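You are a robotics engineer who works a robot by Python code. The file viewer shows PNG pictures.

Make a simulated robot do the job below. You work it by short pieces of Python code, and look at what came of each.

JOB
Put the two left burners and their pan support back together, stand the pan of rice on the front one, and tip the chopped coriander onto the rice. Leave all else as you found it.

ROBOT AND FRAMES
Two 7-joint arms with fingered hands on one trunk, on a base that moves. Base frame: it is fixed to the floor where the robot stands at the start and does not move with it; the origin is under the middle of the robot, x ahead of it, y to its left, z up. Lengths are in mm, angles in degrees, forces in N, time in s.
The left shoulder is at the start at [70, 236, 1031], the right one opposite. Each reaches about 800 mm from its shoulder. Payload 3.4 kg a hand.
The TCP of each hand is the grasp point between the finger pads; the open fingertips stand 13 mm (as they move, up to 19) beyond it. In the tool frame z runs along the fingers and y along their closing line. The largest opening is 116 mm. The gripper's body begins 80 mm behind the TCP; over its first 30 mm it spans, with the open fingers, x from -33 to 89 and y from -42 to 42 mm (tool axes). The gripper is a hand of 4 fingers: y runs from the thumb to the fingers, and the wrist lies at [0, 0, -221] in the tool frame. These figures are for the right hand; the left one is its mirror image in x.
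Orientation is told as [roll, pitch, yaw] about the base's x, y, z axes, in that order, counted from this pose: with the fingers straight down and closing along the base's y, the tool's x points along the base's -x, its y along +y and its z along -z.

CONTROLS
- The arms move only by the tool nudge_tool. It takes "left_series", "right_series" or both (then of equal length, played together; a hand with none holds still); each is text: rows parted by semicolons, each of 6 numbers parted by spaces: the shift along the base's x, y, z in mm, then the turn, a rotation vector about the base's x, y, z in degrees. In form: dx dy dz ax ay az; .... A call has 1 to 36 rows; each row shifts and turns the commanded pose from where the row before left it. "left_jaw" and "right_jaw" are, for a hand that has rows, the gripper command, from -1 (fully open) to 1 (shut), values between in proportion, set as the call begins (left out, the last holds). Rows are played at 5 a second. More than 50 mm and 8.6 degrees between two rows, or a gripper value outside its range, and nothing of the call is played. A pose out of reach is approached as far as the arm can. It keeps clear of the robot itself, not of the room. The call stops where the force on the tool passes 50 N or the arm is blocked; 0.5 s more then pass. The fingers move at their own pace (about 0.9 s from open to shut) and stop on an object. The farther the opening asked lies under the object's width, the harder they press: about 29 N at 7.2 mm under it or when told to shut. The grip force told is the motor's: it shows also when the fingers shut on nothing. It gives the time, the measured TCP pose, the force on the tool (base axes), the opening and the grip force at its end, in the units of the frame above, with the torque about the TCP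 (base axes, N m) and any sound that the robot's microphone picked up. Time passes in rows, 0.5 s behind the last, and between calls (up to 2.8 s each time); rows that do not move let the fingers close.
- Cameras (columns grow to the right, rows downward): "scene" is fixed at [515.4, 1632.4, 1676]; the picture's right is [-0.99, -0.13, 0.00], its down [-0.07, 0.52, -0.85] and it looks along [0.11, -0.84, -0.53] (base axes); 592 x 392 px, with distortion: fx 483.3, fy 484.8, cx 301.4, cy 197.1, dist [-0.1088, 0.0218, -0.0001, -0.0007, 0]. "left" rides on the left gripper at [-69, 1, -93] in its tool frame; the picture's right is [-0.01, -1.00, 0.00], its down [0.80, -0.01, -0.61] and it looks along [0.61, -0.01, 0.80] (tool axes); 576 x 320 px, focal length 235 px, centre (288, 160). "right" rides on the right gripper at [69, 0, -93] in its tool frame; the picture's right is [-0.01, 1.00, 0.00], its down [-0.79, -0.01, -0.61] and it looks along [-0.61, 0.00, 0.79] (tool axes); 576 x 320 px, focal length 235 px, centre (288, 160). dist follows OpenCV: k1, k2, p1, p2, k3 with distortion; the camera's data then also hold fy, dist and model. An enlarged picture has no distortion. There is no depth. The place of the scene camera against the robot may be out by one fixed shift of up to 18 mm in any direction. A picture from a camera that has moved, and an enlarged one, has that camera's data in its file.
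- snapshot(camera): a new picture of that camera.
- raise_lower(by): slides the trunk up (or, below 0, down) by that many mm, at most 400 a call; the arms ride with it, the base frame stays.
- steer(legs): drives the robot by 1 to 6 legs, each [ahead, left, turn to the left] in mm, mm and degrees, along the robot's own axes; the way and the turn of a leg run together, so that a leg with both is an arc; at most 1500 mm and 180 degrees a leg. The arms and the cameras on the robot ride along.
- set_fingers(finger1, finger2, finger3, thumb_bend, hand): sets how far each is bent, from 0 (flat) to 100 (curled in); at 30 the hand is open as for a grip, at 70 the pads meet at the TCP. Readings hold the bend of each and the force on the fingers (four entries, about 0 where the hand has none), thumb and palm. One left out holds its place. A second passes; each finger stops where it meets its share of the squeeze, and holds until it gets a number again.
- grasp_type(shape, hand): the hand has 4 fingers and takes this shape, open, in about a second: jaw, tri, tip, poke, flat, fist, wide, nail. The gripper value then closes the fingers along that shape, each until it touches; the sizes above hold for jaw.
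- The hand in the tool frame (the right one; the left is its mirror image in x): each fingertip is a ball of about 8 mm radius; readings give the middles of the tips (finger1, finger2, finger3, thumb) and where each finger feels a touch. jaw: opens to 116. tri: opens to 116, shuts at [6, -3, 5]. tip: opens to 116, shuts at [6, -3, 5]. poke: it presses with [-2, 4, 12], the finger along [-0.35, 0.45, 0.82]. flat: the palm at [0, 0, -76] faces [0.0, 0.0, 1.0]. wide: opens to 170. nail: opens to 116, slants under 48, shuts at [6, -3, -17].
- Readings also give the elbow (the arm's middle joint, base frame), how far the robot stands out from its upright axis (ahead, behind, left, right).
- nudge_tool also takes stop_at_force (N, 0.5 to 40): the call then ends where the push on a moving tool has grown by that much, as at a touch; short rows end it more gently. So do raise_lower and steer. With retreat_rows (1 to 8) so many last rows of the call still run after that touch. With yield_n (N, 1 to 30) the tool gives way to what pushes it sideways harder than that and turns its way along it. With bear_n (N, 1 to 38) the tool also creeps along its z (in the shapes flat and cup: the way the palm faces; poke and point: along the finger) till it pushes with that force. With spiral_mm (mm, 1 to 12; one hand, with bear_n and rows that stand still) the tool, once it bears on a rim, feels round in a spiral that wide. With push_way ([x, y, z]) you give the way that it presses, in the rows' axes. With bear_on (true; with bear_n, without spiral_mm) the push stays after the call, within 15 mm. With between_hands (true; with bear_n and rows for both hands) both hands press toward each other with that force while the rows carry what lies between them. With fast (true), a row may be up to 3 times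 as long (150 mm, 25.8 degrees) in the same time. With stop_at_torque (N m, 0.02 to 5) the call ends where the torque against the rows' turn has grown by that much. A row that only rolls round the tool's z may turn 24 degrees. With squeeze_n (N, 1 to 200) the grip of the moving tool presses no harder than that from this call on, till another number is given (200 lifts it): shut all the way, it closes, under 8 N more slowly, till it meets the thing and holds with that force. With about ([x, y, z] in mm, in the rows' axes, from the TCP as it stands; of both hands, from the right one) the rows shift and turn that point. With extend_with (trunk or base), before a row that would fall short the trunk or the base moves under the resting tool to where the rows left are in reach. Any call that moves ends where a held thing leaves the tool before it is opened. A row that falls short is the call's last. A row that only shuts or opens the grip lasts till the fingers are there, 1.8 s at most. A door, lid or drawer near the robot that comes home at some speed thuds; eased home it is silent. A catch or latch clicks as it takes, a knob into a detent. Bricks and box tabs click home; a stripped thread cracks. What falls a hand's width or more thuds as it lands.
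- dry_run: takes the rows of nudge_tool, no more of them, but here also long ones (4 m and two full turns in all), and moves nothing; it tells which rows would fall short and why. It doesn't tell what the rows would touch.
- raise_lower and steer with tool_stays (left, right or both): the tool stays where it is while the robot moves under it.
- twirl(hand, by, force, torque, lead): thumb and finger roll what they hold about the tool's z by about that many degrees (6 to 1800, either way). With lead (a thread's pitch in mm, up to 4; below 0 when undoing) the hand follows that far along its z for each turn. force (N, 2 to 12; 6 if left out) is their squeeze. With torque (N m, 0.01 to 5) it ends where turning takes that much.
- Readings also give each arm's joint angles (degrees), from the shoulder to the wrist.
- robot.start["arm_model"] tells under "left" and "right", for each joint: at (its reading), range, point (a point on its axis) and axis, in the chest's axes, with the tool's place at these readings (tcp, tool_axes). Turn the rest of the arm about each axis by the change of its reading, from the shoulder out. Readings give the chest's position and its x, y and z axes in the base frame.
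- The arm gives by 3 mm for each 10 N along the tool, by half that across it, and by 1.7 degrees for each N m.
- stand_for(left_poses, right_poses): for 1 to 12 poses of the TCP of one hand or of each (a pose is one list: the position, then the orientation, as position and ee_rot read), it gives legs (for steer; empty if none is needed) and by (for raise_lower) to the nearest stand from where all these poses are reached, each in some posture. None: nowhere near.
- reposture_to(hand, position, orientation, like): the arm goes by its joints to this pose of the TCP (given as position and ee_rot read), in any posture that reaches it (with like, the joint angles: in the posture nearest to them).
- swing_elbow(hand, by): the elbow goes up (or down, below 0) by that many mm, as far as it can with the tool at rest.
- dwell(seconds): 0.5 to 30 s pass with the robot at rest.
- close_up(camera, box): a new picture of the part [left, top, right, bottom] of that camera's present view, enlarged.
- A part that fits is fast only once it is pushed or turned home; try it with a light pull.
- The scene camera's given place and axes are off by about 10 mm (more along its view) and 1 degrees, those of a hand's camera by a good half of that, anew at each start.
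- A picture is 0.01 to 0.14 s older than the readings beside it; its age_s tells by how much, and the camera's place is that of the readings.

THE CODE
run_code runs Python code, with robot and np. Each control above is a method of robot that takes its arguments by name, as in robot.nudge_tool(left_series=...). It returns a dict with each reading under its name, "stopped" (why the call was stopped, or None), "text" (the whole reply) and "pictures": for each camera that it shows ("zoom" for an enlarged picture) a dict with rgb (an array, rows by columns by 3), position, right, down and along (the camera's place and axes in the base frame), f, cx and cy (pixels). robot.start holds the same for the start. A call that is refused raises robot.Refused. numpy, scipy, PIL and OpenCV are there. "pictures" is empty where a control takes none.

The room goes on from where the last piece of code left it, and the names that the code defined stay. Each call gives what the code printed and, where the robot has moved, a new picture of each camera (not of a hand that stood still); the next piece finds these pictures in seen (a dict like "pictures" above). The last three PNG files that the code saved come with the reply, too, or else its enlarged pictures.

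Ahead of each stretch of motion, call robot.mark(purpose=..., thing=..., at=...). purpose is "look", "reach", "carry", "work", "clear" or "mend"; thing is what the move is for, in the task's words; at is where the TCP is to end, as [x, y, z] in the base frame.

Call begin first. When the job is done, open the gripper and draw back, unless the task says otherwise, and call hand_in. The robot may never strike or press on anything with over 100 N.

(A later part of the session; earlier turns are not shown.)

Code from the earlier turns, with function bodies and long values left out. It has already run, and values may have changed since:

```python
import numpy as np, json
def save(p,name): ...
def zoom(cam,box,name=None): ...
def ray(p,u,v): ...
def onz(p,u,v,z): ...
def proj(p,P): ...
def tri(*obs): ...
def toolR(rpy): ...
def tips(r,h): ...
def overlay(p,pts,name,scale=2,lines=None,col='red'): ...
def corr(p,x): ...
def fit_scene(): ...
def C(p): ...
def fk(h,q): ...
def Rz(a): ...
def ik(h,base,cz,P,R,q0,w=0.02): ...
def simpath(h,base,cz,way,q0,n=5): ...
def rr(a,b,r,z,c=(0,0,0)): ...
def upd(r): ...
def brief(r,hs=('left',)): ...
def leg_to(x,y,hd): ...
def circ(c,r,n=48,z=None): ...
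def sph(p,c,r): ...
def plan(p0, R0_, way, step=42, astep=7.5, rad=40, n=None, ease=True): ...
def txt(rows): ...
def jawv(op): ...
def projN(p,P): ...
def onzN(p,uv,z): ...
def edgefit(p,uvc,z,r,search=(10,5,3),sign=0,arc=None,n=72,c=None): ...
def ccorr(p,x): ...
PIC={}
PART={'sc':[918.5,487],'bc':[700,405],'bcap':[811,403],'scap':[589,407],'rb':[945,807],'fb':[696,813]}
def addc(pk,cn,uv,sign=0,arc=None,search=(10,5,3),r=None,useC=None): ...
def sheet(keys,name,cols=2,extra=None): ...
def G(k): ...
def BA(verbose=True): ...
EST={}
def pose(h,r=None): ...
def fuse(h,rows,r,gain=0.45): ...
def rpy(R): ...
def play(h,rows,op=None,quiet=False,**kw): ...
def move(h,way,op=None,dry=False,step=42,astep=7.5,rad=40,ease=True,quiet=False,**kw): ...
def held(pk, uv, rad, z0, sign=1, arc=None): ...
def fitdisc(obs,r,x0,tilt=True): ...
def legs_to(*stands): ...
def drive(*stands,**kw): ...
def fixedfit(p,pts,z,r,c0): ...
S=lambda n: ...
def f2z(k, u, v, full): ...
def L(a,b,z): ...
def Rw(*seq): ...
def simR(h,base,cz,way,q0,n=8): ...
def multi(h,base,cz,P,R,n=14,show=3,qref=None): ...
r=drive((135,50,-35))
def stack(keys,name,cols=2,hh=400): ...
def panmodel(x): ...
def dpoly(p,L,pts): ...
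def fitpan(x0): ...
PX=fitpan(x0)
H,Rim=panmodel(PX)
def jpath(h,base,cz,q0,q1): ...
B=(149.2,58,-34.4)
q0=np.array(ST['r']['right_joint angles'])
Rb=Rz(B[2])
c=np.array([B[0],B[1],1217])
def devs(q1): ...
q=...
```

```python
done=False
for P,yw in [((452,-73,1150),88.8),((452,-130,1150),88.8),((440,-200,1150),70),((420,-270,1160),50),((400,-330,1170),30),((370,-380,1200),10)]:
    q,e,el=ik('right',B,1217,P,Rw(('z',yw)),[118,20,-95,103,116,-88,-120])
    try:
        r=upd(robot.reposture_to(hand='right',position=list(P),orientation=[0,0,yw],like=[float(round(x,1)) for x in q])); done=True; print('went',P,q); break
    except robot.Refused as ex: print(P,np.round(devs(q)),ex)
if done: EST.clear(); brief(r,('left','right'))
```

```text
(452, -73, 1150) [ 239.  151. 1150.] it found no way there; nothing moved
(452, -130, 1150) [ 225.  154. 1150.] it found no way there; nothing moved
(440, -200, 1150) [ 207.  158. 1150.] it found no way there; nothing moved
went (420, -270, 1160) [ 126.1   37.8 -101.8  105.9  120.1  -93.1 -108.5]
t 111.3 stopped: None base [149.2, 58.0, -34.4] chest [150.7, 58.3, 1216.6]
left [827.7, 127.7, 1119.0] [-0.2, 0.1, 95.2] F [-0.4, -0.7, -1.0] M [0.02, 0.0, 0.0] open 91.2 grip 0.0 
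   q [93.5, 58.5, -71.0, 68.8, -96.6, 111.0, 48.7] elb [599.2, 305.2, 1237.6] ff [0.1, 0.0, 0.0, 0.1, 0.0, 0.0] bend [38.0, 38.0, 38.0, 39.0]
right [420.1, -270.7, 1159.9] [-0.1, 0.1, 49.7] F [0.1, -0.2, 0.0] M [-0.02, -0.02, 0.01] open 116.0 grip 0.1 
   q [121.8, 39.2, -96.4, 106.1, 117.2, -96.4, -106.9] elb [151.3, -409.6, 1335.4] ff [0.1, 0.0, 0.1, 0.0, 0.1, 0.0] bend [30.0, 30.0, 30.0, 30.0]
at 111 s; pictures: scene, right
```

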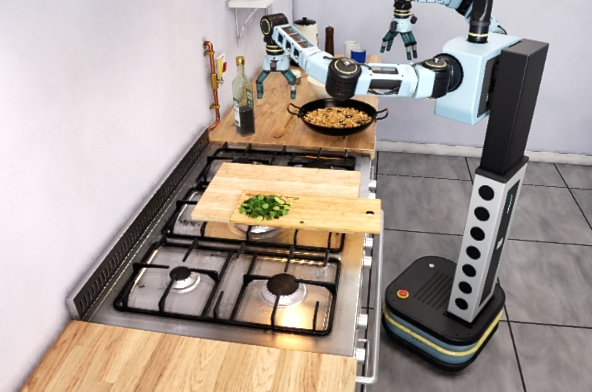

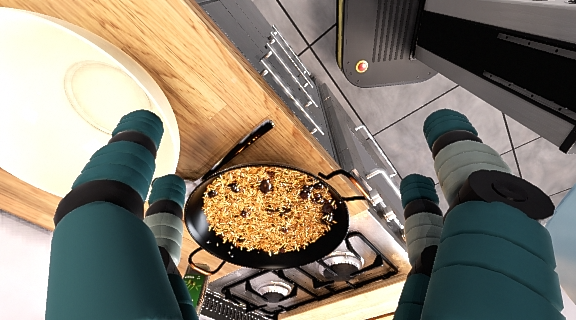

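```python
def play2(rl,rr_,opl=None,opr=None,quiet=False,**kw):
    rl=np.round(np.array(rl,float),2); rr_=np.round(np.array(rr_,float),2); a={'left_series':txt(rl),'right_series':txt(rr_)}
    if opl is not None: a['left_jaw']=jawv(opl)
    if opr is not None: a['right_jaw']=jawv(opr)
    r=robot.nudge_tool(**a,**kw); fuse('left',rl,r); fuse('right',rr_,r); upd(r)
    if not quiet: brief(r,('left','right')); print('   est',EST['left'][0],EST['right'][0])
    return r
def plan2(wl,wr,step=42,astep=7.5,rad=40):
    a=plan(*pose('left'),wl,step,astep,rad); b=plan(*pose('right'),wr,step,astep,rad); n=max(len(a),len(b))
    return plan(*pose('left'),wl,step,astep,rad,n=n),plan(*pose('right'),wr,step,astep,rad,n=n)
def dry2(a,b):
    r=robot.dry_run(left_series=txt(a),right_series=txt(b)); print(len(a),r['text']); return r
RL=Rw(('z',90),('y',-12),('z',-1.2)); RR=Rw(('z',88.8))
barL=H[1][4:6].mean(0); barR=H[-1][4:6].mean(0)
gL=barL+4*RL[:,2]; gR=barR+4*RR[:,2]; print(gL,gR)
wl=[(gL-80*RL[:,2]+[0,25,0],RL),(gL-42*RL[:,2],RL)]; wr=[(gR-85*RR[:,2]+[0,-25,0],RR),(gR-42*RR[:,2],RR)]
a,b=plan2(wl+[(gL,RL),(gL+[24,0,100],RL)],wr+[(gR,RR),(gR+[24,0,100],RR)]); dry2(a,b)
a,b=plan2(wl,wr,step=36); d=dry2(a,b)
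if 'every row' in d['text']:
    robot.mark(purpose='reach',thing='pan of rice (both handles)',at=[float(x) for x in gL])
    r=play2(a,b,32,32)
    zoom('left',[190,30,410,200],'ga');zoom('right',[180,30,400,200],'gb');PIC['ga']=('left','L26');PIC['gb']=('right','R3')
    overlay(G('ga'),[],'o1.png',lines=[H[1],Rim]+[sph(G('ga'),t,8) for t in tips(r,'left')]);overlay(G('gb'),[],'o2.png',lines=[H[-1],Rim]+[sph(G('gb'),t,8) for t in tips(r,'right')])
```

```text
[824.2 -80.6 992.8] [451.9 -73.  992.7]
12 every row is in reach
left fingertips at the last pose, as now bent (base frame): [[795.0, -60.0, 1077.0], [795.0, -98.0, 1077.0], [900.0, -101.0, 1099.0], [902.0, -63.0, 1101.0]]
right fingertips at the last pose, as now bent (base frame): [[410.0, -90.0, 1088.0], [410.0, -52.0, 1088.0], [542.0, -54.0, 1088.0], [541.0, -92.0, 1088.0]]
9 every row is in reach
left fingertips at the last pose, as now bent (base frame): [[763.0, -60.0, 1018.0], [762.0, -98.0, 1018.0], [868.0, -100.0, 1041.0], [869.0, -62.0, 1042.0]]
right fingertips at the last pose, as now bent (base frame): [[386.0, -90.0, 1030.0], [386.0, -52.0, 1030.0], [518.0, -54.0, 1030.0], [518.0, -92.0, 1030.0]]
t 113.5 stopped: None base [149.2, 58.0, -34.4] chest [150.7, 59.4, 1215.3]
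left [814.4, -79.0, 1033.4] [-11.7, -0.1, 89.0] F [1.0, 0.7, 0.4] M [-0.01, -0.03, 0.02] open 32.6 grip 0.1 
   q [86.8, 32.6, -76.8, 63.9, -108.1, 93.7, 62.3] elb [606.2, 179.7, 1208.5] ff [0.1, 0.0, 0.0, 0.0, 0.1, 0.1] bend [59.0, 59.0, 59.0, 59.0]
right [452.0, -72.2, 1035.6] [0.3, 0.3, 89.1] F [-0.3, 0.4, -0.5] M [0.0, -0.01, -0.02] open 31.3 grip 0.0 
   q [110.1, 6.4, -98.2, 106.2, 107.8, -79.4, -116.6] elb [285.3, -323.3, 1307.3] ff [0.0, 0.0, 0.0, 0.1, 0.0, 0.0] bend [59.0, 59.0, 59.0, 59.0]
extra {"left joints allow a turn about the tool's z of": [230.0, -110.0], "right joints allow a turn about the tool's z of": [320.0, -50.0]}
   est [ 815.   -79.8 1033.7] [ 452.   -72.6 1035.1]
at 114 s; pictures: scene, right, left, o1.png, o2.png
```

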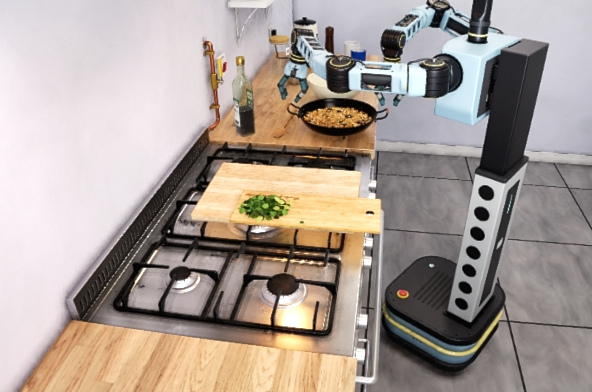

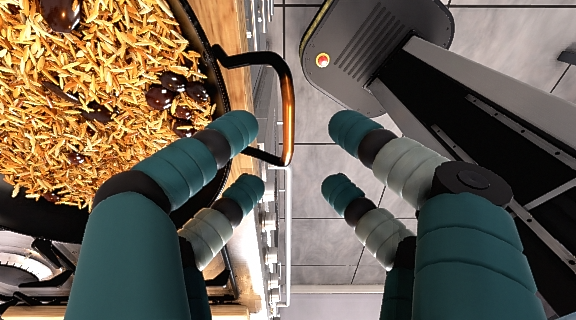

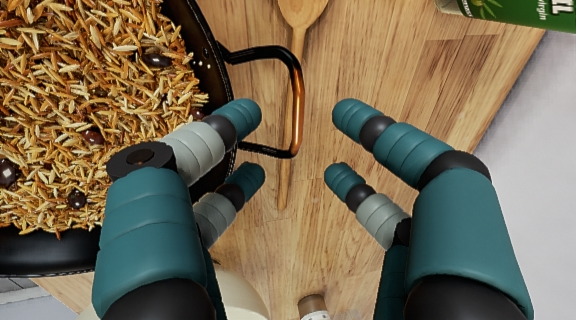

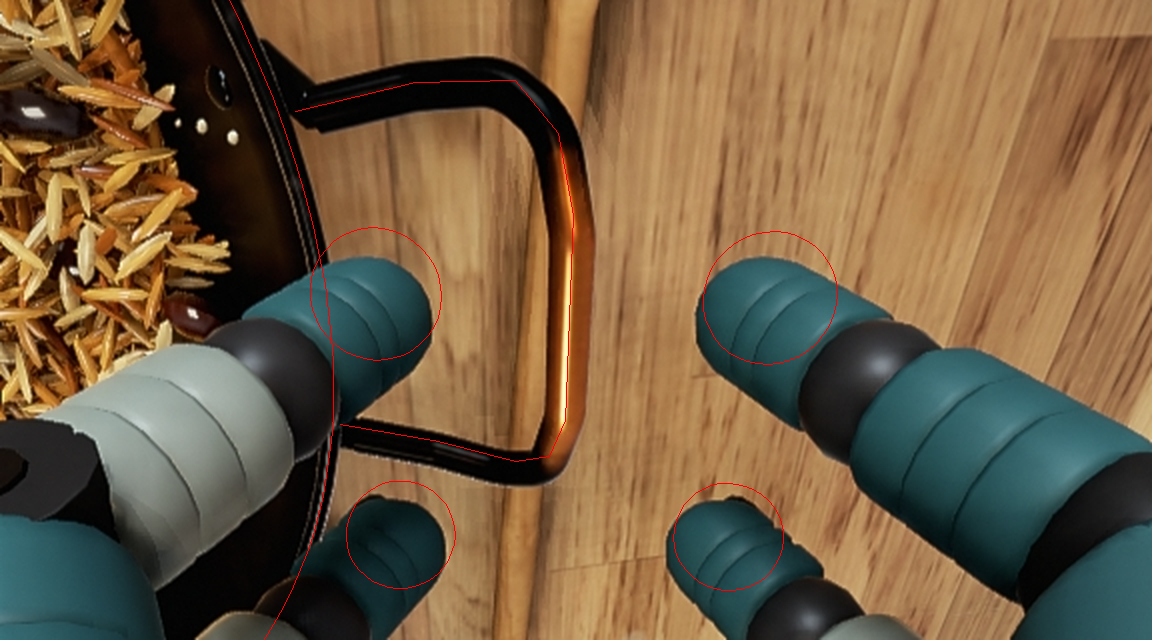

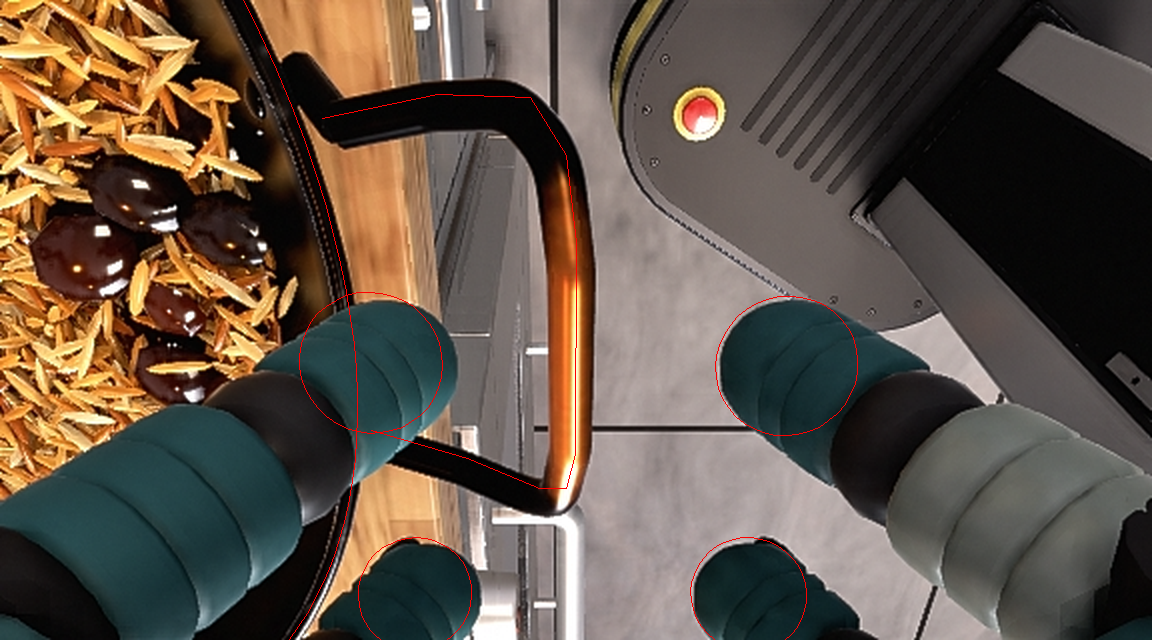

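```python
w=np.array([0.15,0.25,0.25,0.2,0.15])[:,None]
a=np.c_[w*[11.3,0.2,-42.0],w*[0,-0.3,-0.2]]; b=np.c_[w*[1.9,-0.4,-42.7],w*[0,0,-0.3]]
r=play2(a,b,stop_at_force=4)
zoom('left',[190,50,410,220],'gc');zoom('right',[180,50,400,220],'gd');zoom('scene',[280,88,397,135],'ge')
```

```text
t 115.8 stopped: None base [149.2, 58.0, -34.4] chest [150.7, 59.4, 1215.3]
left [826.8, -80.9, 991.8] [-12.1, -0.1, 88.5] F [0.2, -0.3, -0.5] M [0.02, 0.0, 0.0] open 32.6 grip 0.0 
   q [83.2, 31.9, -78.1, 60.7, -109.8, 88.3, 60.4] elb [611.1, 177.3, 1192.2] ff [0.0, 0.0, 0.0, 0.0, 0.0, 0.1] bend [59.0, 59.0, 59.0, 59.0]
right [454.0, -71.4, 992.6] [0.3, 0.2, 89.1] F [-0.1, -0.5, -0.8] M [0.0, 0.02, 0.01] open 31.2 grip 0.1 
   q [105.8, 5.2, -102.4, 106.2, 102.5, -75.6, -115.6] elb [293.1, -322.1, 1285.7] ff [0.1, 0.0, 0.1, 0.1, 0.0, 0.0] bend [59.0, 59.0, 59.0, 59.0]
extra {"left joints allow a turn about the tool's z of": [230.0, -110.0], "right joints allow a turn about the tool's z of": [310.0, -50.0]}
   est [826.5 -80.2 991.7] [453.9 -72.3 992.5]
at 116 s; pictures: scene, right, left, 248_zoom.png, 249_zoom.png, 250_zoom.png
```

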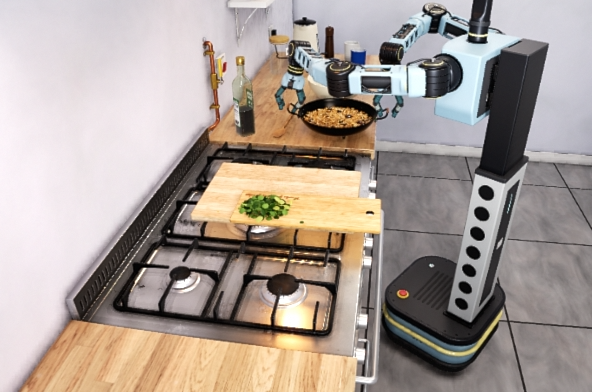

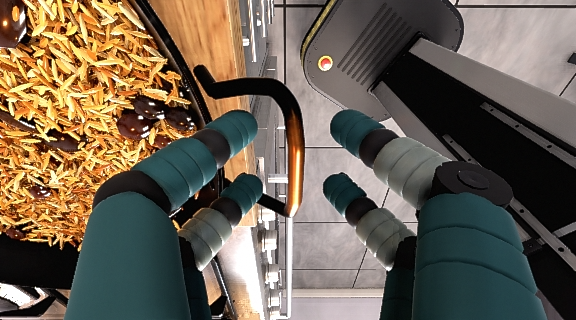

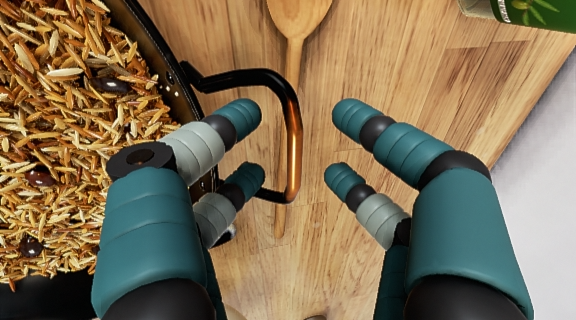

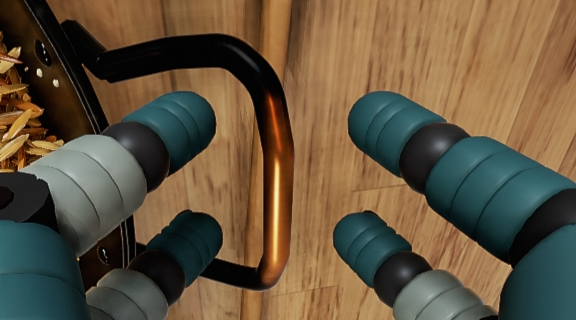

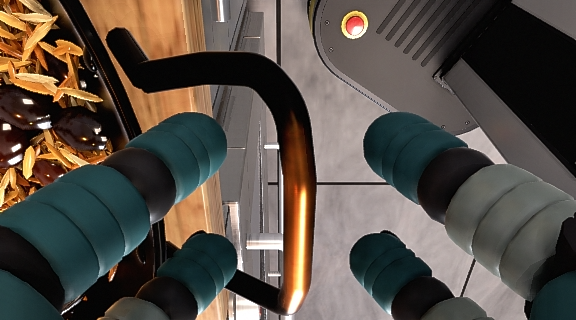

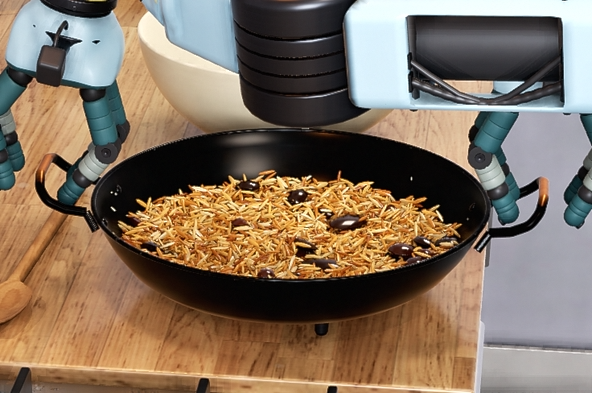

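```python
a=[[-0.3,0,-2,0,0,0]]+[[0]*6]*4; b=[[-0.8,0,-2,0,0,0]]+[[0]*6]*4
r=play2(a,b,0,0,squeeze_n=200); print(r['left_fingertips'],r['right_fingertips'])
zoom('left',[190,50,410,220],'gc');zoom('right',[180,50,400,220],'gd');zoom('scene',[280,88,397,140],'ge')
```

```text
t 117.4 stopped: None base [149.2, 58.0, -34.4] chest [150.9, 59.4, 1215.3]
left [825.0, -80.0, 991.9] [-12.0, -0.1, 88.5] F [-0.1, 0.8, 0.0] M [0.03, -0.02, 0.0] open 0.0 grip 0.8 
   q [83.1, 31.6, -78.1, 60.5, -109.8, 88.2, 60.5] elb [607.4, 181.1, 1191.1] ff [0.1, 0.2, 0.0, 0.1, 0.1, 0.0] bend [70.0, 70.0, 70.0, 70.0]
right [452.6, -71.5, 990.4] [0.3, 0.2, 89.1] F [0.9, 0.3, 0.0] M [0.03, -0.01, -0.01] open 0.0 grip 20.3 
   q [105.6, 5.2, -102.6, 106.4, 102.2, -75.4, -115.4] elb [292.6, -321.0, 1285.6] ff [0.0, 0.0, 0.0, 0.1, 0.0, 0.0] bend [70.0, 71.0, 71.0, 70.0]
extra {'left_mean force': [-0.09, -0.33, -0.33], 'right_mean force': [-0.03, -0.23, 0.01], "left joints allow a turn about the tool's z of": [230.0, -110.0], "right joints allow a turn about the tool's z of": [310.0, -50.0]}
   est [825.7 -80.1 990.7] [452.9 -71.9 990.5]
[[-19.2, 7.2, 5.4], [19.2, 7.9, 4.6], [19.3, -9.5, 3.7], [-19.2, -5.4, 4.7]] [[18.8, 6.6, 5.6], [-19.0, 7.0, 4.2], [-19.0, -7.0, 3.8], [18.7, -5.8, 4.7]]
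at 117 s; pictures: scene, right, left, 253_zoom.png, 254_zoom.png, 255_zoom.png
```

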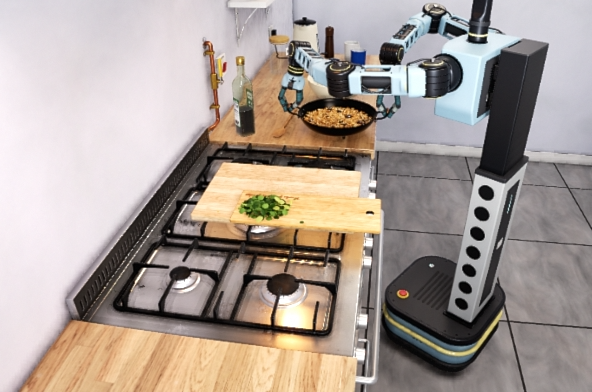

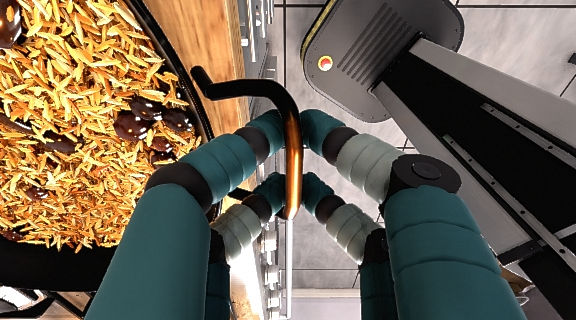

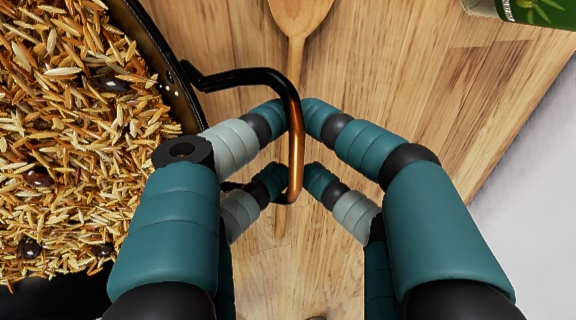

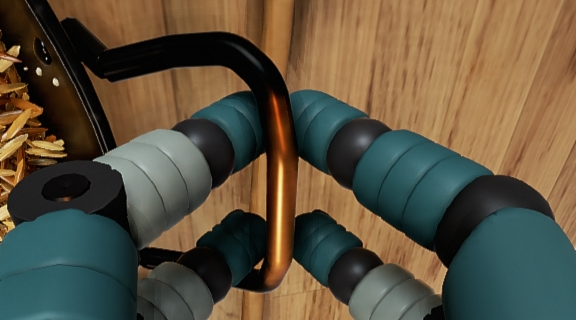

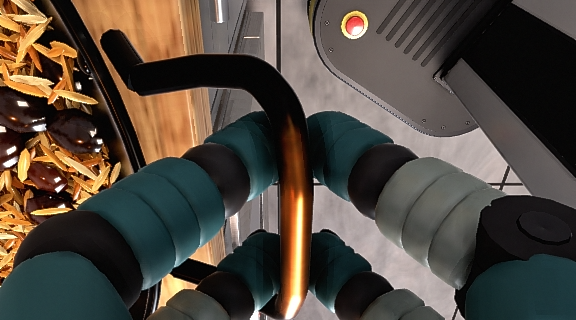

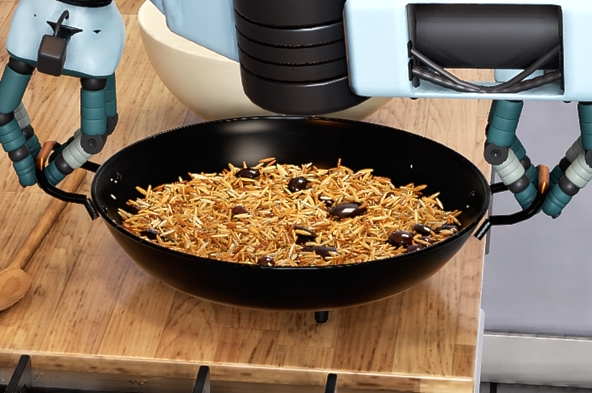

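```python
robot.mark(purpose='carry',thing='pan of rice',at=[879,808,1005])
a=[[0,0,z,0,0,0] for z in (1,3,4,5,4)]
r=play2(a,a,0,0); print(r['left_fingertips'],r['right_fingertips'])
zoom('left',[190,50,410,220],'gc');zoom('right',[180,50,400,220],'gd');zoom('scene',[280,88,397,145],'ge')
```

```text
t 119.0 stopped: None base [149.2, 58.0, -34.4] chest [153.9, 57.2, 1214.4]
left [828.4, -81.2, 1002.7] [-11.9, -0.1, 88.6] F [3.4, 0.8, -9.0] M [0.0, 0.03, -0.03] open 0.0 grip 28.5 
   q [84.5, 31.6, -77.7, 60.5, -109.4, 89.8, 60.2] elb [606.0, 177.2, 1198.6] ff [0.0, 0.1, 0.1, 0.1, 0.0, 0.0] bend [71.0, 72.0, 74.0, 73.0]
right [452.2, -72.0, 1006.7] [0.4, 0.1, 89.1] F [-4.5, 0.2, -9.6] M [-0.03, -0.05, 0.0] open 0.0 grip 29.3 
   q [107.8, 5.8, -101.2, 106.9, 104.6, -76.5, -115.7] elb [288.8, -321.3, 1294.7] ff [0.0, 0.1, 0.1, 0.0, 0.1, 0.0] bend [74.0, 74.0, 72.0, 72.0]
extra {"left joints allow a turn about the tool's z of": [230.0, -110.0], "right joints allow a turn about the tool's z of": [310.0, -50.0]}
   est [ 828.4  -81.2 1002.7] [ 452.6  -72.  1007.1]
[[-19.4, 5.0, 5.3], [19.5, 3.5, 2.6], [18.9, -0.5, 1.4], [-18.7, 0.0, 3.0]] [[19.2, 1.3, 1.3], [-18.7, 1.6, 0.4], [-19.3, -4.3, 3.9], [17.5, -5.2, 3.1]]
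at 119 s; pictures: scene, right, left, 258_zoom.png, 259_zoom.png, 260_zoom.png
```

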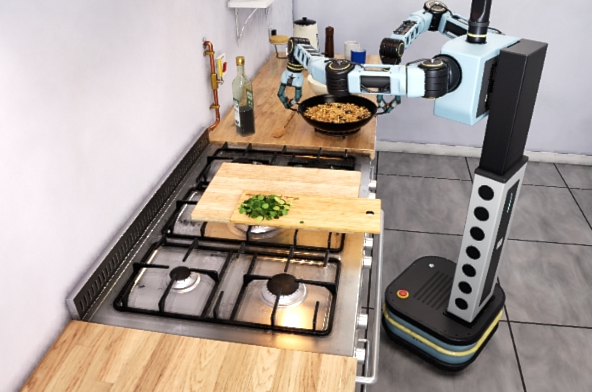

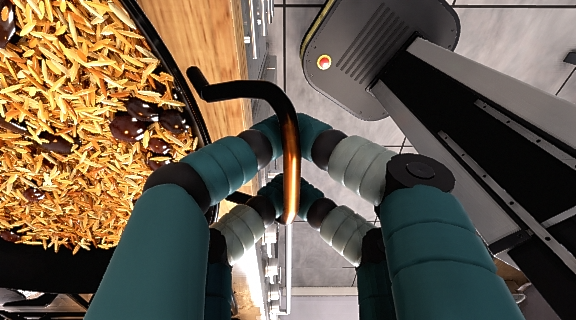

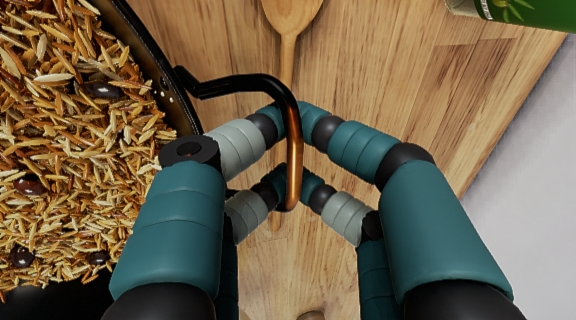

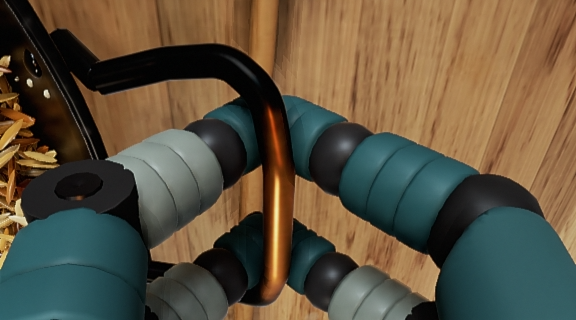

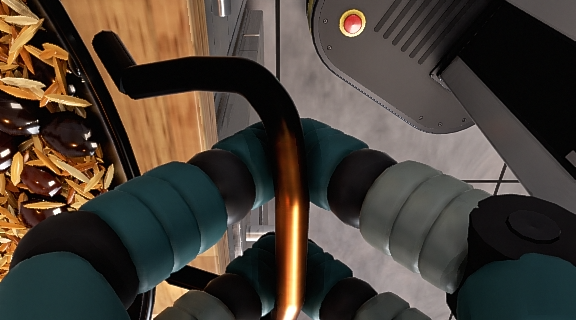

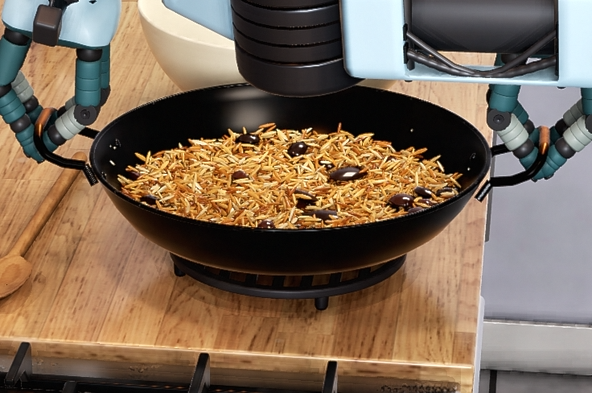

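```python
zs=np.array([8,14,18,17,11,4.]); a=[[0.2,0,z*75/72,0,0,0] for z in zs]; b=[[-0.1,0,z,0,0,0] for z in zs]
r=play2(a,b)
if not r['stopped'] and r['left_force'][2]<-6 and r['right_force'][2]<-6:
    r=drive((138,700,-34.4),(176,942,-34.4))
    zoom('scene',[160,130,420,320],'ha')
```

```text
t 120.8 stopped: None base [149.2, 58.0, -34.4] chest [154.2, 57.6, 1220.5]
left [828.4, -80.2, 1079.5] [-11.9, -0.1, 88.5] F [2.3, 0.2, -9.4] M [0.02, -0.03, 0.01] open 0.0 grip 29.1 
   q [91.6, 29.9, -75.9, 57.3, -107.6, 96.9, 57.7] elb [607.6, 166.6, 1231.8] ff [0.1, 0.1, 0.0, 0.0, 0.0, 0.0] bend [71.0, 72.0, 74.0, 73.0]
right [453.1, -73.1, 1078.9] [0.4, 0.0, 89.1] F [-1.8, 0.1, -10.2] M [-0.02, 0.0, -0.01] open 0.0 grip 29.3 
   q [112.5, 7.3, -93.6, 104.8, 111.4, -84.1, -117.7] elb [277.6, -323.0, 1325.7] ff [0.1, 0.1, 0.0, 0.0, 0.1, 0.0] bend [74.0, 74.0, 72.0, 72.0]
extra {"left joints allow a turn about the tool's z of": [230.0, -120.0], "right joints allow a turn about the tool's z of": [320.0, -50.0]}
   est [ 829.1  -80.8 1078.5] [ 452.5  -72.5 1079. ]
t 126.6 stopped: None base [167.4, 938.8, -34.0] chest [172.1, 934.7, 1220.5]
left [848.8, 797.3, 1079.4] [-12.0, -0.2, 88.5] F [1.3, -0.4, -8.2] M [-0.01, 0.0, 0.0] open 0.0 grip 29.1 
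   q [91.6, 29.9, -75.9, 57.5, -107.6, 96.9, 57.8] elb [626.9, 1051.1, 1233.6] ff [0.0, 0.1, 0.0, 0.0, 0.0, 0.0] bend [71.0, 72.0, 74.0, 73.0]
right [473.1, 804.8, 1078.9] [0.4, -0.1, 89.1] F [-2.7, -0.4, -9.4] M [0.01, 0.03, -0.03] open 0.0 grip 28.7 
   q [112.5, 7.4, -93.6, 104.8, 111.4, -84.1, -117.7] elb [300.3, 557.1, 1323.8] ff [0.1, 0.0, 0.1, 0.1, 0.0, 0.0] bend [74.0, 74.0, 72.0, 72.0]
at 127 s; pictures: scene, right, left, 264_zoom.png
```

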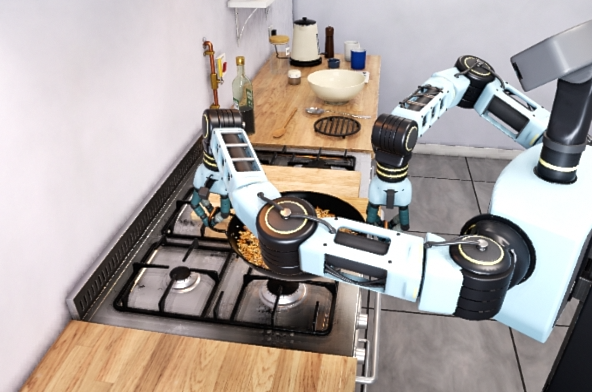

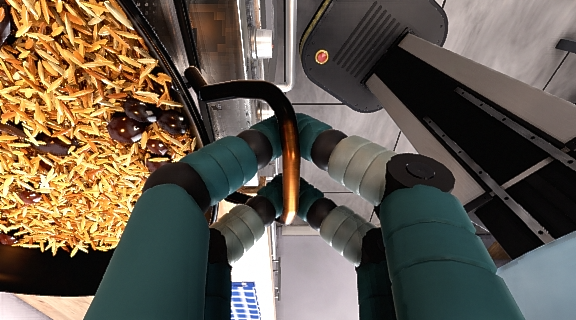

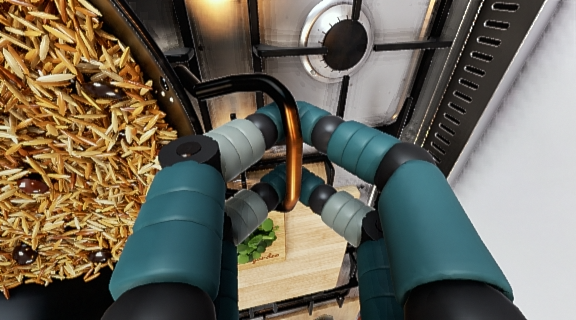

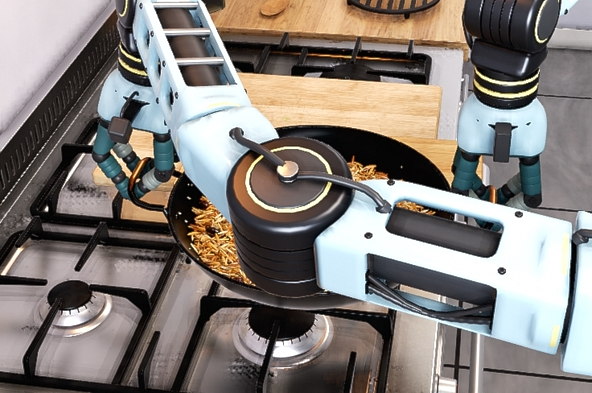

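```python
zoom('left',[270,0,410,100],'hb');zoom('left',[170,50,390,220],'hc');PIC['hb']=PIC['hc']=('left','L27');PIC['ha']=('scene',None)
pts,cc,r_=edgefit(G('hb'),None,922,25.6,c=PART['rb'],sign=1,search=(16,6,3)); print('rear cap seen at',cc,r_,'known',PART['rb'])
def panat(d): 
    x=PX.copy(); x[0]+=d[0];x[1]+=d[1];x[2]+=d[3];x[4]+=d[2];x[7:20:3]+=d[2]; return panmodel(x)
d0=np.array([20.7,877.5,89,0]); Hn,Rn_=panat(d0)
overlay(G('hc'),[],'o1.png',lines=[Hn[1],Rn_]);overlay(G('ha'),[],'o2.png',lines=[Hn[1],Hn[-1],Rn_])
a,b=plan2([(pose('left')[0]+[34.6,10.8,-35],None),(pose('left')[0]+[34.6,10.8,-80],None)],[(pose('right')[0]+[34.6,10.8,-35],None),(pose('right')[0]+[34.6,10.8,-80],None)],step=20); d=dry2(a,b)
```

```text
rear cap seen at [940.1 809.6 922. ] 25.149342010122158 known [np.float64(941.1644678909984), np.float64(807.4543774374238)]
7 every row is in reach
left fingertips at the last pose, as now bent (base frame): [[878.0, 829.0, 995.0], [878.0, 791.0, 997.0], [882.0, 791.0, 1000.0], [883.0, 829.0, 999.0]]
right fingertips at the last pose, as now bent (base frame): [[505.0, 798.0, 998.0], [506.0, 836.0, 998.0], [511.0, 836.0, 995.0], [510.0, 799.0, 996.0]]
at 127 s; pictures: scene, o1.png, o2.png
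```

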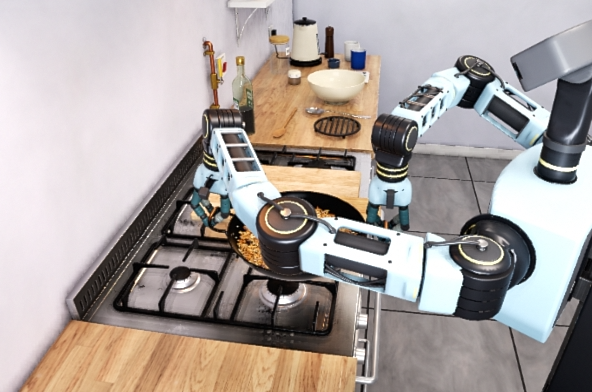

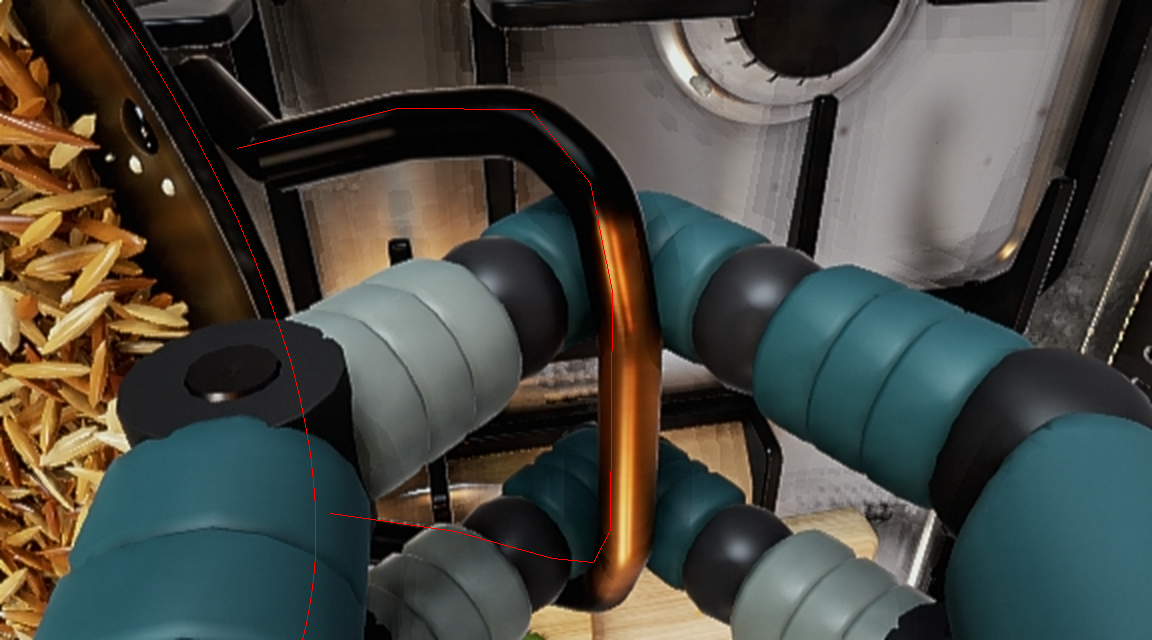

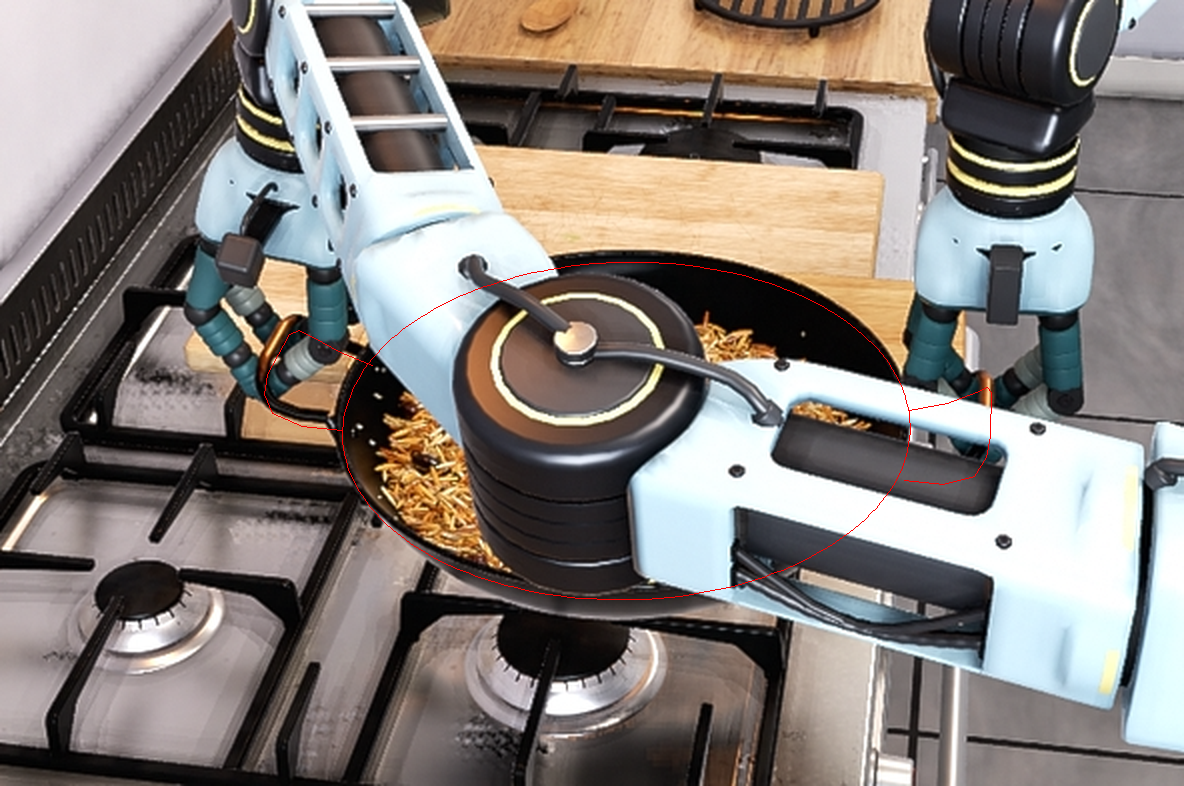

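```python
pl,pr=pose('left')[0],pose('right')[0]
a,b=plan2([(pl+[32,14,-30],None),(pl+[32,14,-66],None)],[(pr+[32,14,-30],None),(pr+[32,14,-66],None)],step=18,rad=20)
r=play2(a,b,quiet=True); brief(r,('left','right'))
if not r['stopped']:
    a=[[0,0,-4,0,0,0]]*7
    r=play2(a,a,stop_at_force=6)
zoom('scene',[160,170,420,340],'hd');PIC['hd']=('scene',None)
Hn,Rn_=panat([693-PX[0],811.5-PX[1],10,0]); overlay(G('hd'),[],'o1.png',lines=[Hn[1],Hn[-1],Rn_])
```

```text
t 129.1 stopped: None base [167.4, 938.8, -34.0] chest [173.9, 936.8, 1219.7]
left [879.2, 812.3, 1016.7] [-12.0, -0.1, 88.6] F [1.4, 0.6, -9.5] M [0.06, 0.02, 0.01] open 0.0 grip 29.8 
   q [86.2, 29.6, -77.4, 50.6, -109.2, 88.6, 52.5] elb [630.2, 1044.9, 1208.7] ff [0.1, 0.0, 0.1, 0.0, 0.0, 0.0] bend [71.0, 72.0, 74.0, 73.0]
right [504.0, 820.2, 1012.9] [0.5, 0.1, 89.0] F [-1.7, -0.7, -9.9] M [-0.01, 0.0, 0.01] open 0.0 grip 29.1 
   q [106.0, 0.3, -99.9, 97.6, 104.8, -78.7, -118.9] elb [327.7, 579.1, 1291.5] ff [0.1, 0.0, 0.0, 0.0, 0.1, 0.1] bend [74.0, 74.0, 72.0, 72.0]
extra {"left joints allow a turn about the tool's z of": [220.0, -120.0], "right joints allow a turn about the tool's z of": [270.0, -50.0]}
t 130.9 stopped: stopped in row 7 (right hand): the force on the tool changed by as much as was asked; the commanded pose now lies on the row's line, as far along as the tool got base [167.4, 938.8, -34.0] chest [173.9, 936.7, 1219.3]
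left [880.0, 812.1, 997.9] [-12.0, -0.1, 88.6] F [1.9, 0.3, -8.6] M [0.02, -0.02, 0.05] open 0.0 grip 28.7 
   q [84.5, 29.4, -77.8, 50.2, -109.6, 86.8, 52.7] elb [625.6, 1042.5, 1200.7] ff [0.1, 0.1, 0.0, 0.0, 0.0, 0.1] bend [71.0, 72.0, 74.0, 73.0]
right [504.5, 820.5, 996.6] [0.5, 0.1, 89.0] F [-1.7, -0.1, -8.6] M [-0.02, 0.0, -0.01] open 0.0 grip 28.6 
   q [104.8, -0.1, -101.8, 97.7, 103.4, -76.9, -118.6] elb [328.5, 577.8, 1283.3] ff [0.0, 0.0, 0.0, 0.0, 0.0, 0.1] bend [74.0, 74.0, 72.0, 72.0]
extra {"left joints allow a turn about the tool's z of": [220.0, -120.0], "right joints allow a turn about the tool's z of": [290.0, -50.0], 'stopped in row 7 (right hand)': "the force on the tool changed by as much as was asked; the commanded pose now lies on the row's line, as far along as the tool got"}
   est [880.  812.1 997.9] [504.5 820.5 996.6]
at 131 s; pictures: scene, right, left, o1.png
```

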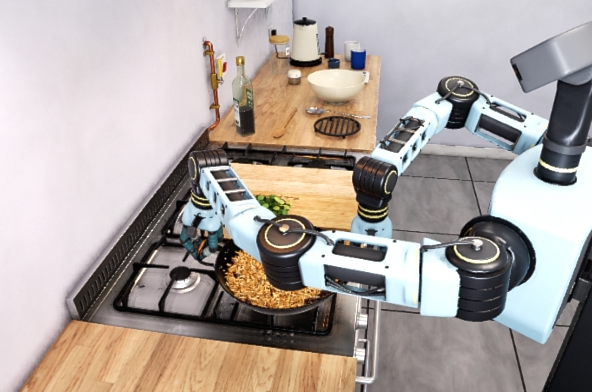

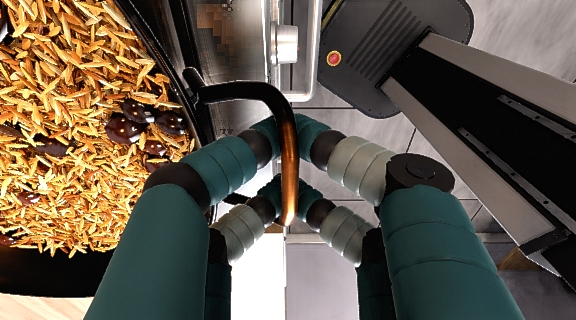

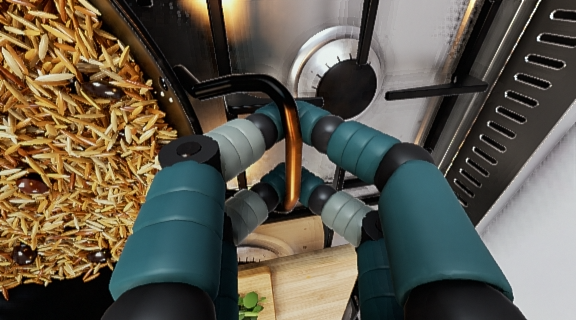

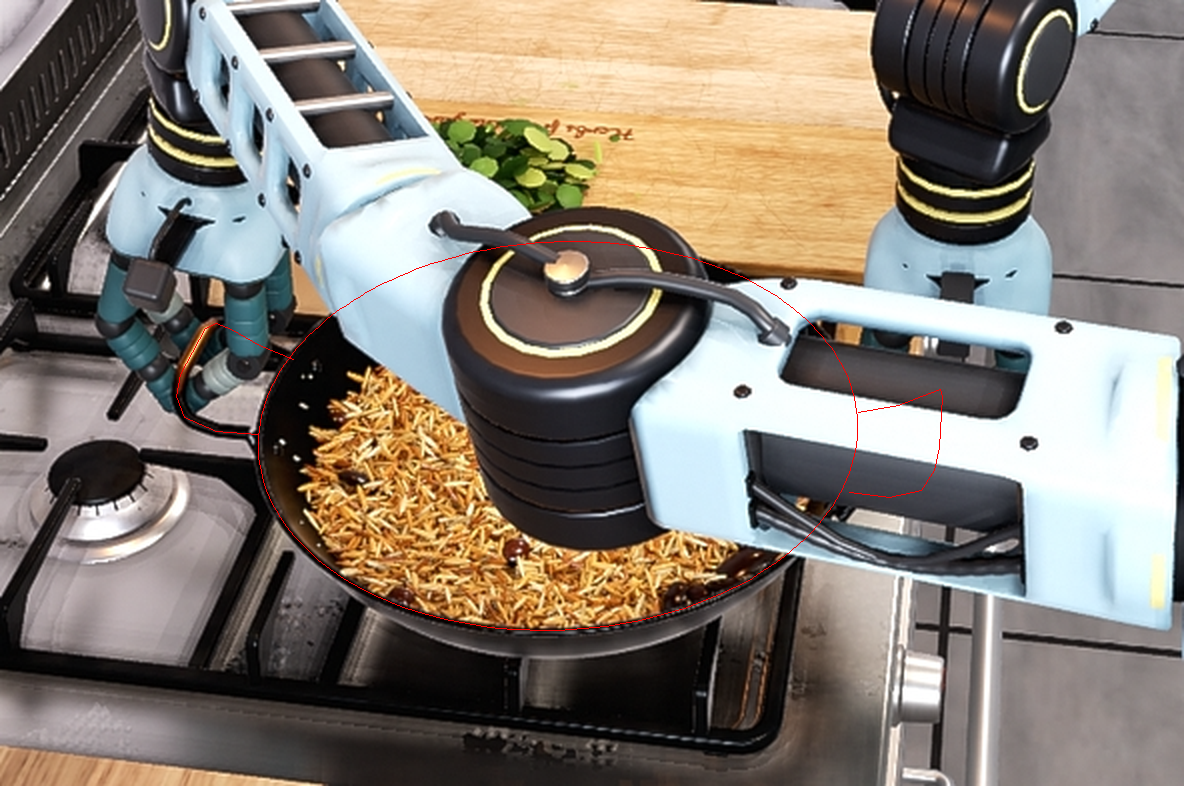

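```python
a=[[0,0,-3,0,0,0],[0,0,-3,0,0,0],[0,0,-2,0,0,0]]
r=play2(a,a)
hb=[onz(G('i'),u,v,966) for u,v in [(171,107),(540,131),(538,218),(135,188)]]; print('herb board',hb)
print('big board front',onz(G('i'),481,126,957),onz(G('i'),487,60,957),'hob front edge',[onz(G('i'),u,v,899) for u,v in [(497,225),(488,340)]])
print('thickness px',onz(G('i'),340,206,966),onz(G('i'),340,213,957))
```

```text
t 132.7 stopped: None base [167.4, 938.8, -34.0] chest [171.9, 937.1, 1218.9]
left [879.0, 812.9, 993.4] [-12.1, -0.1, 88.6] F [3.3, 0.1, -1.0] M [-0.01, 0.02, 0.0] open 0.0 grip 29.2 
   q [84.0, 29.5, -77.9, 50.3, -109.6, 86.1, 52.8] elb [627.7, 1044.8, 1197.6] ff [0.0, 0.0, 0.1, 0.1, 0.1, 0.0] bend [71.0, 72.0, 74.0, 74.0]
right [504.7, 820.7, 988.0] [0.2, 0.2, 89.1] F [0.3, -0.6, -0.4] M [-0.01, -0.03, -0.02] open 0.0 grip 28.2 
   q [103.8, -0.3, -102.5, 97.2, 102.5, -76.3, -118.8] elb [329.3, 580.0, 1277.6] ff [0.1, 0.0, 0.1, 0.0, 0.0, 0.1] bend [74.0, 74.0, 72.0, 72.0]
extra {"left joints allow a turn about the tool's z of": [220.0, -120.0], "right joints allow a turn about the tool's z of": [300.0, -50.0]}
   est [879.5 812.5 991.5] [504.6 820.6 988.3]
herb board [array([860.8, 494.8, 966. ]), array([475.6, 495. , 966. ]), array([477.3, 645.5, 966. ]), array([859.4, 644.6, 966. ])]
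big board front [535.5 478.4 957. ] [534.2 337.5 957. ] hob front edge [array([513. , 570.1, 899. ]), array([516.1, 742.6, 899. ])]
thickness px [660.7 649.4 966. ] [660.9 648.2 957. ]
at 133 s; pictures: scene, right, left
```

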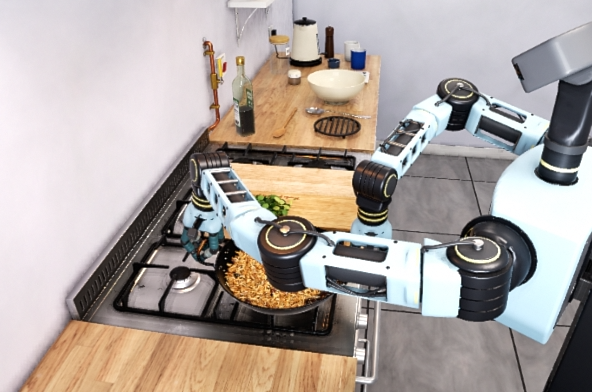

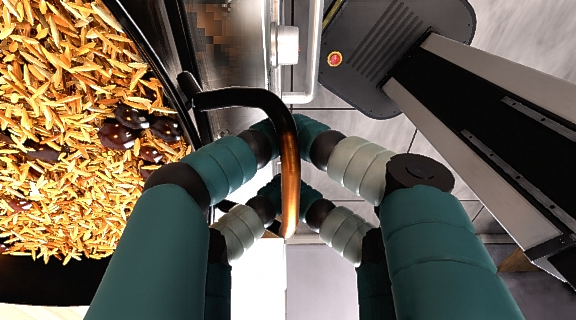

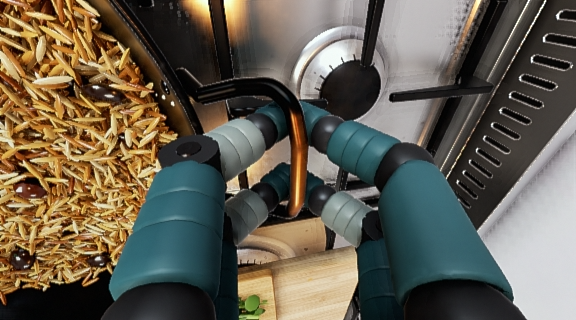

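```python
def RB(pitch,psi=0): return Rw(('z',90),('y',pitch),('z',psi))
pl,Rl=pose('left'); pr,Rr=pose('right')
outL=[np.r_[-z*Rl[:,2],0,0,0] for z in (2,3,6,14)]; outR=[np.r_[-z*Rr[:,2],0,0,0] for z in (2,3,6,14)]
pl1=pl-25*Rl[:,2]; pr1=pr-25*Rr[:,2]
wr=[(pr1+[-3,-5,45],None),((470,680,1090),RB(-25)),((445,570,1030),RB(-70)),((440,568,958),RB(-110))]
wl=[(pl1+[-10,5,60],None),((800,1020,1120),Rw(('z',90),('x',-10))),((730,1220,1090),Rw(('z',90),('x',-25)))]
b=plan(pr1,Rr,wr,45,8,40); a=plan(pl1,Rl,wl,45,8,40,n=len(b))
a=np.vstack([outL,a]); b=np.vstack([outR,b]); d=dry2(a,b)
def pourpose(th,psi,lip,Lb=346,phi=20):
    dvec=Rz(psi)@np.array([np.cos(np.radians(th)),0,-np.sin(np.radians(th))]); return np.array(lip)-Lb*dvec,RB(-90-phi+th,psi)
lipP=[674,793,1005]
w2=wr+[((512,570,960),None),((500,565,1050),None),pourpose(0,45,[674,793,1050]),pourpose(25,45,lipP),pourpose(45,45,lipP),pourpose(65,45,lipP)]
rows=plan(pr,Rr,[(pr1,None)]+w2,110,16,10,ease=False); print(len(rows)); print(robot.dry_run(right_series=txt(rows))['text'])
```

```text
21 right hand would fall short: row 11, 12, 13, 14, 15, 16, 17, 18, 19, 20, 21 (row 11: joint 4 at its end (1 is at the shoulder); short by 4.0 mm and 1.0 degrees; another posture of the arm reaches the last pose; with extend_with the robot looks for a place from which the rows are in reach)
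left fingertips at the last pose, as now bent (base frame): [[725.0, 1236.0, 1076.0], [726.0, 1202.0, 1094.0], [731.0, 1203.0, 1096.0], [730.0, 1237.0, 1079.0]]
right fingertips at the last pose, as now bent (base frame): [[440.0, 548.0, 959.0], [439.0, 586.0, 958.0], [441.0, 586.0, 964.0], [440.0, 549.0, 964.0]]
16
right hand would fall short: row 4, 5, 6, 7, 8, 9, 10, 11, 12, 13, 14, 15, 16 (row 4: joint 4 at its end (1 is at the shoulder); short by 38.0 mm and 14.0 degrees; another posture of the arm reaches the last pose; with extend_with the robot looks for a place from which the rows are in reach)
right fingertips at the last pose, as now bent (base frame): [[584.0, 676.0, 1318.0], [557.0, 703.0, 1319.0], [561.0, 707.0, 1320.0], [587.0, 680.0, 1320.0]]
at 133 s; pictures: scene
```

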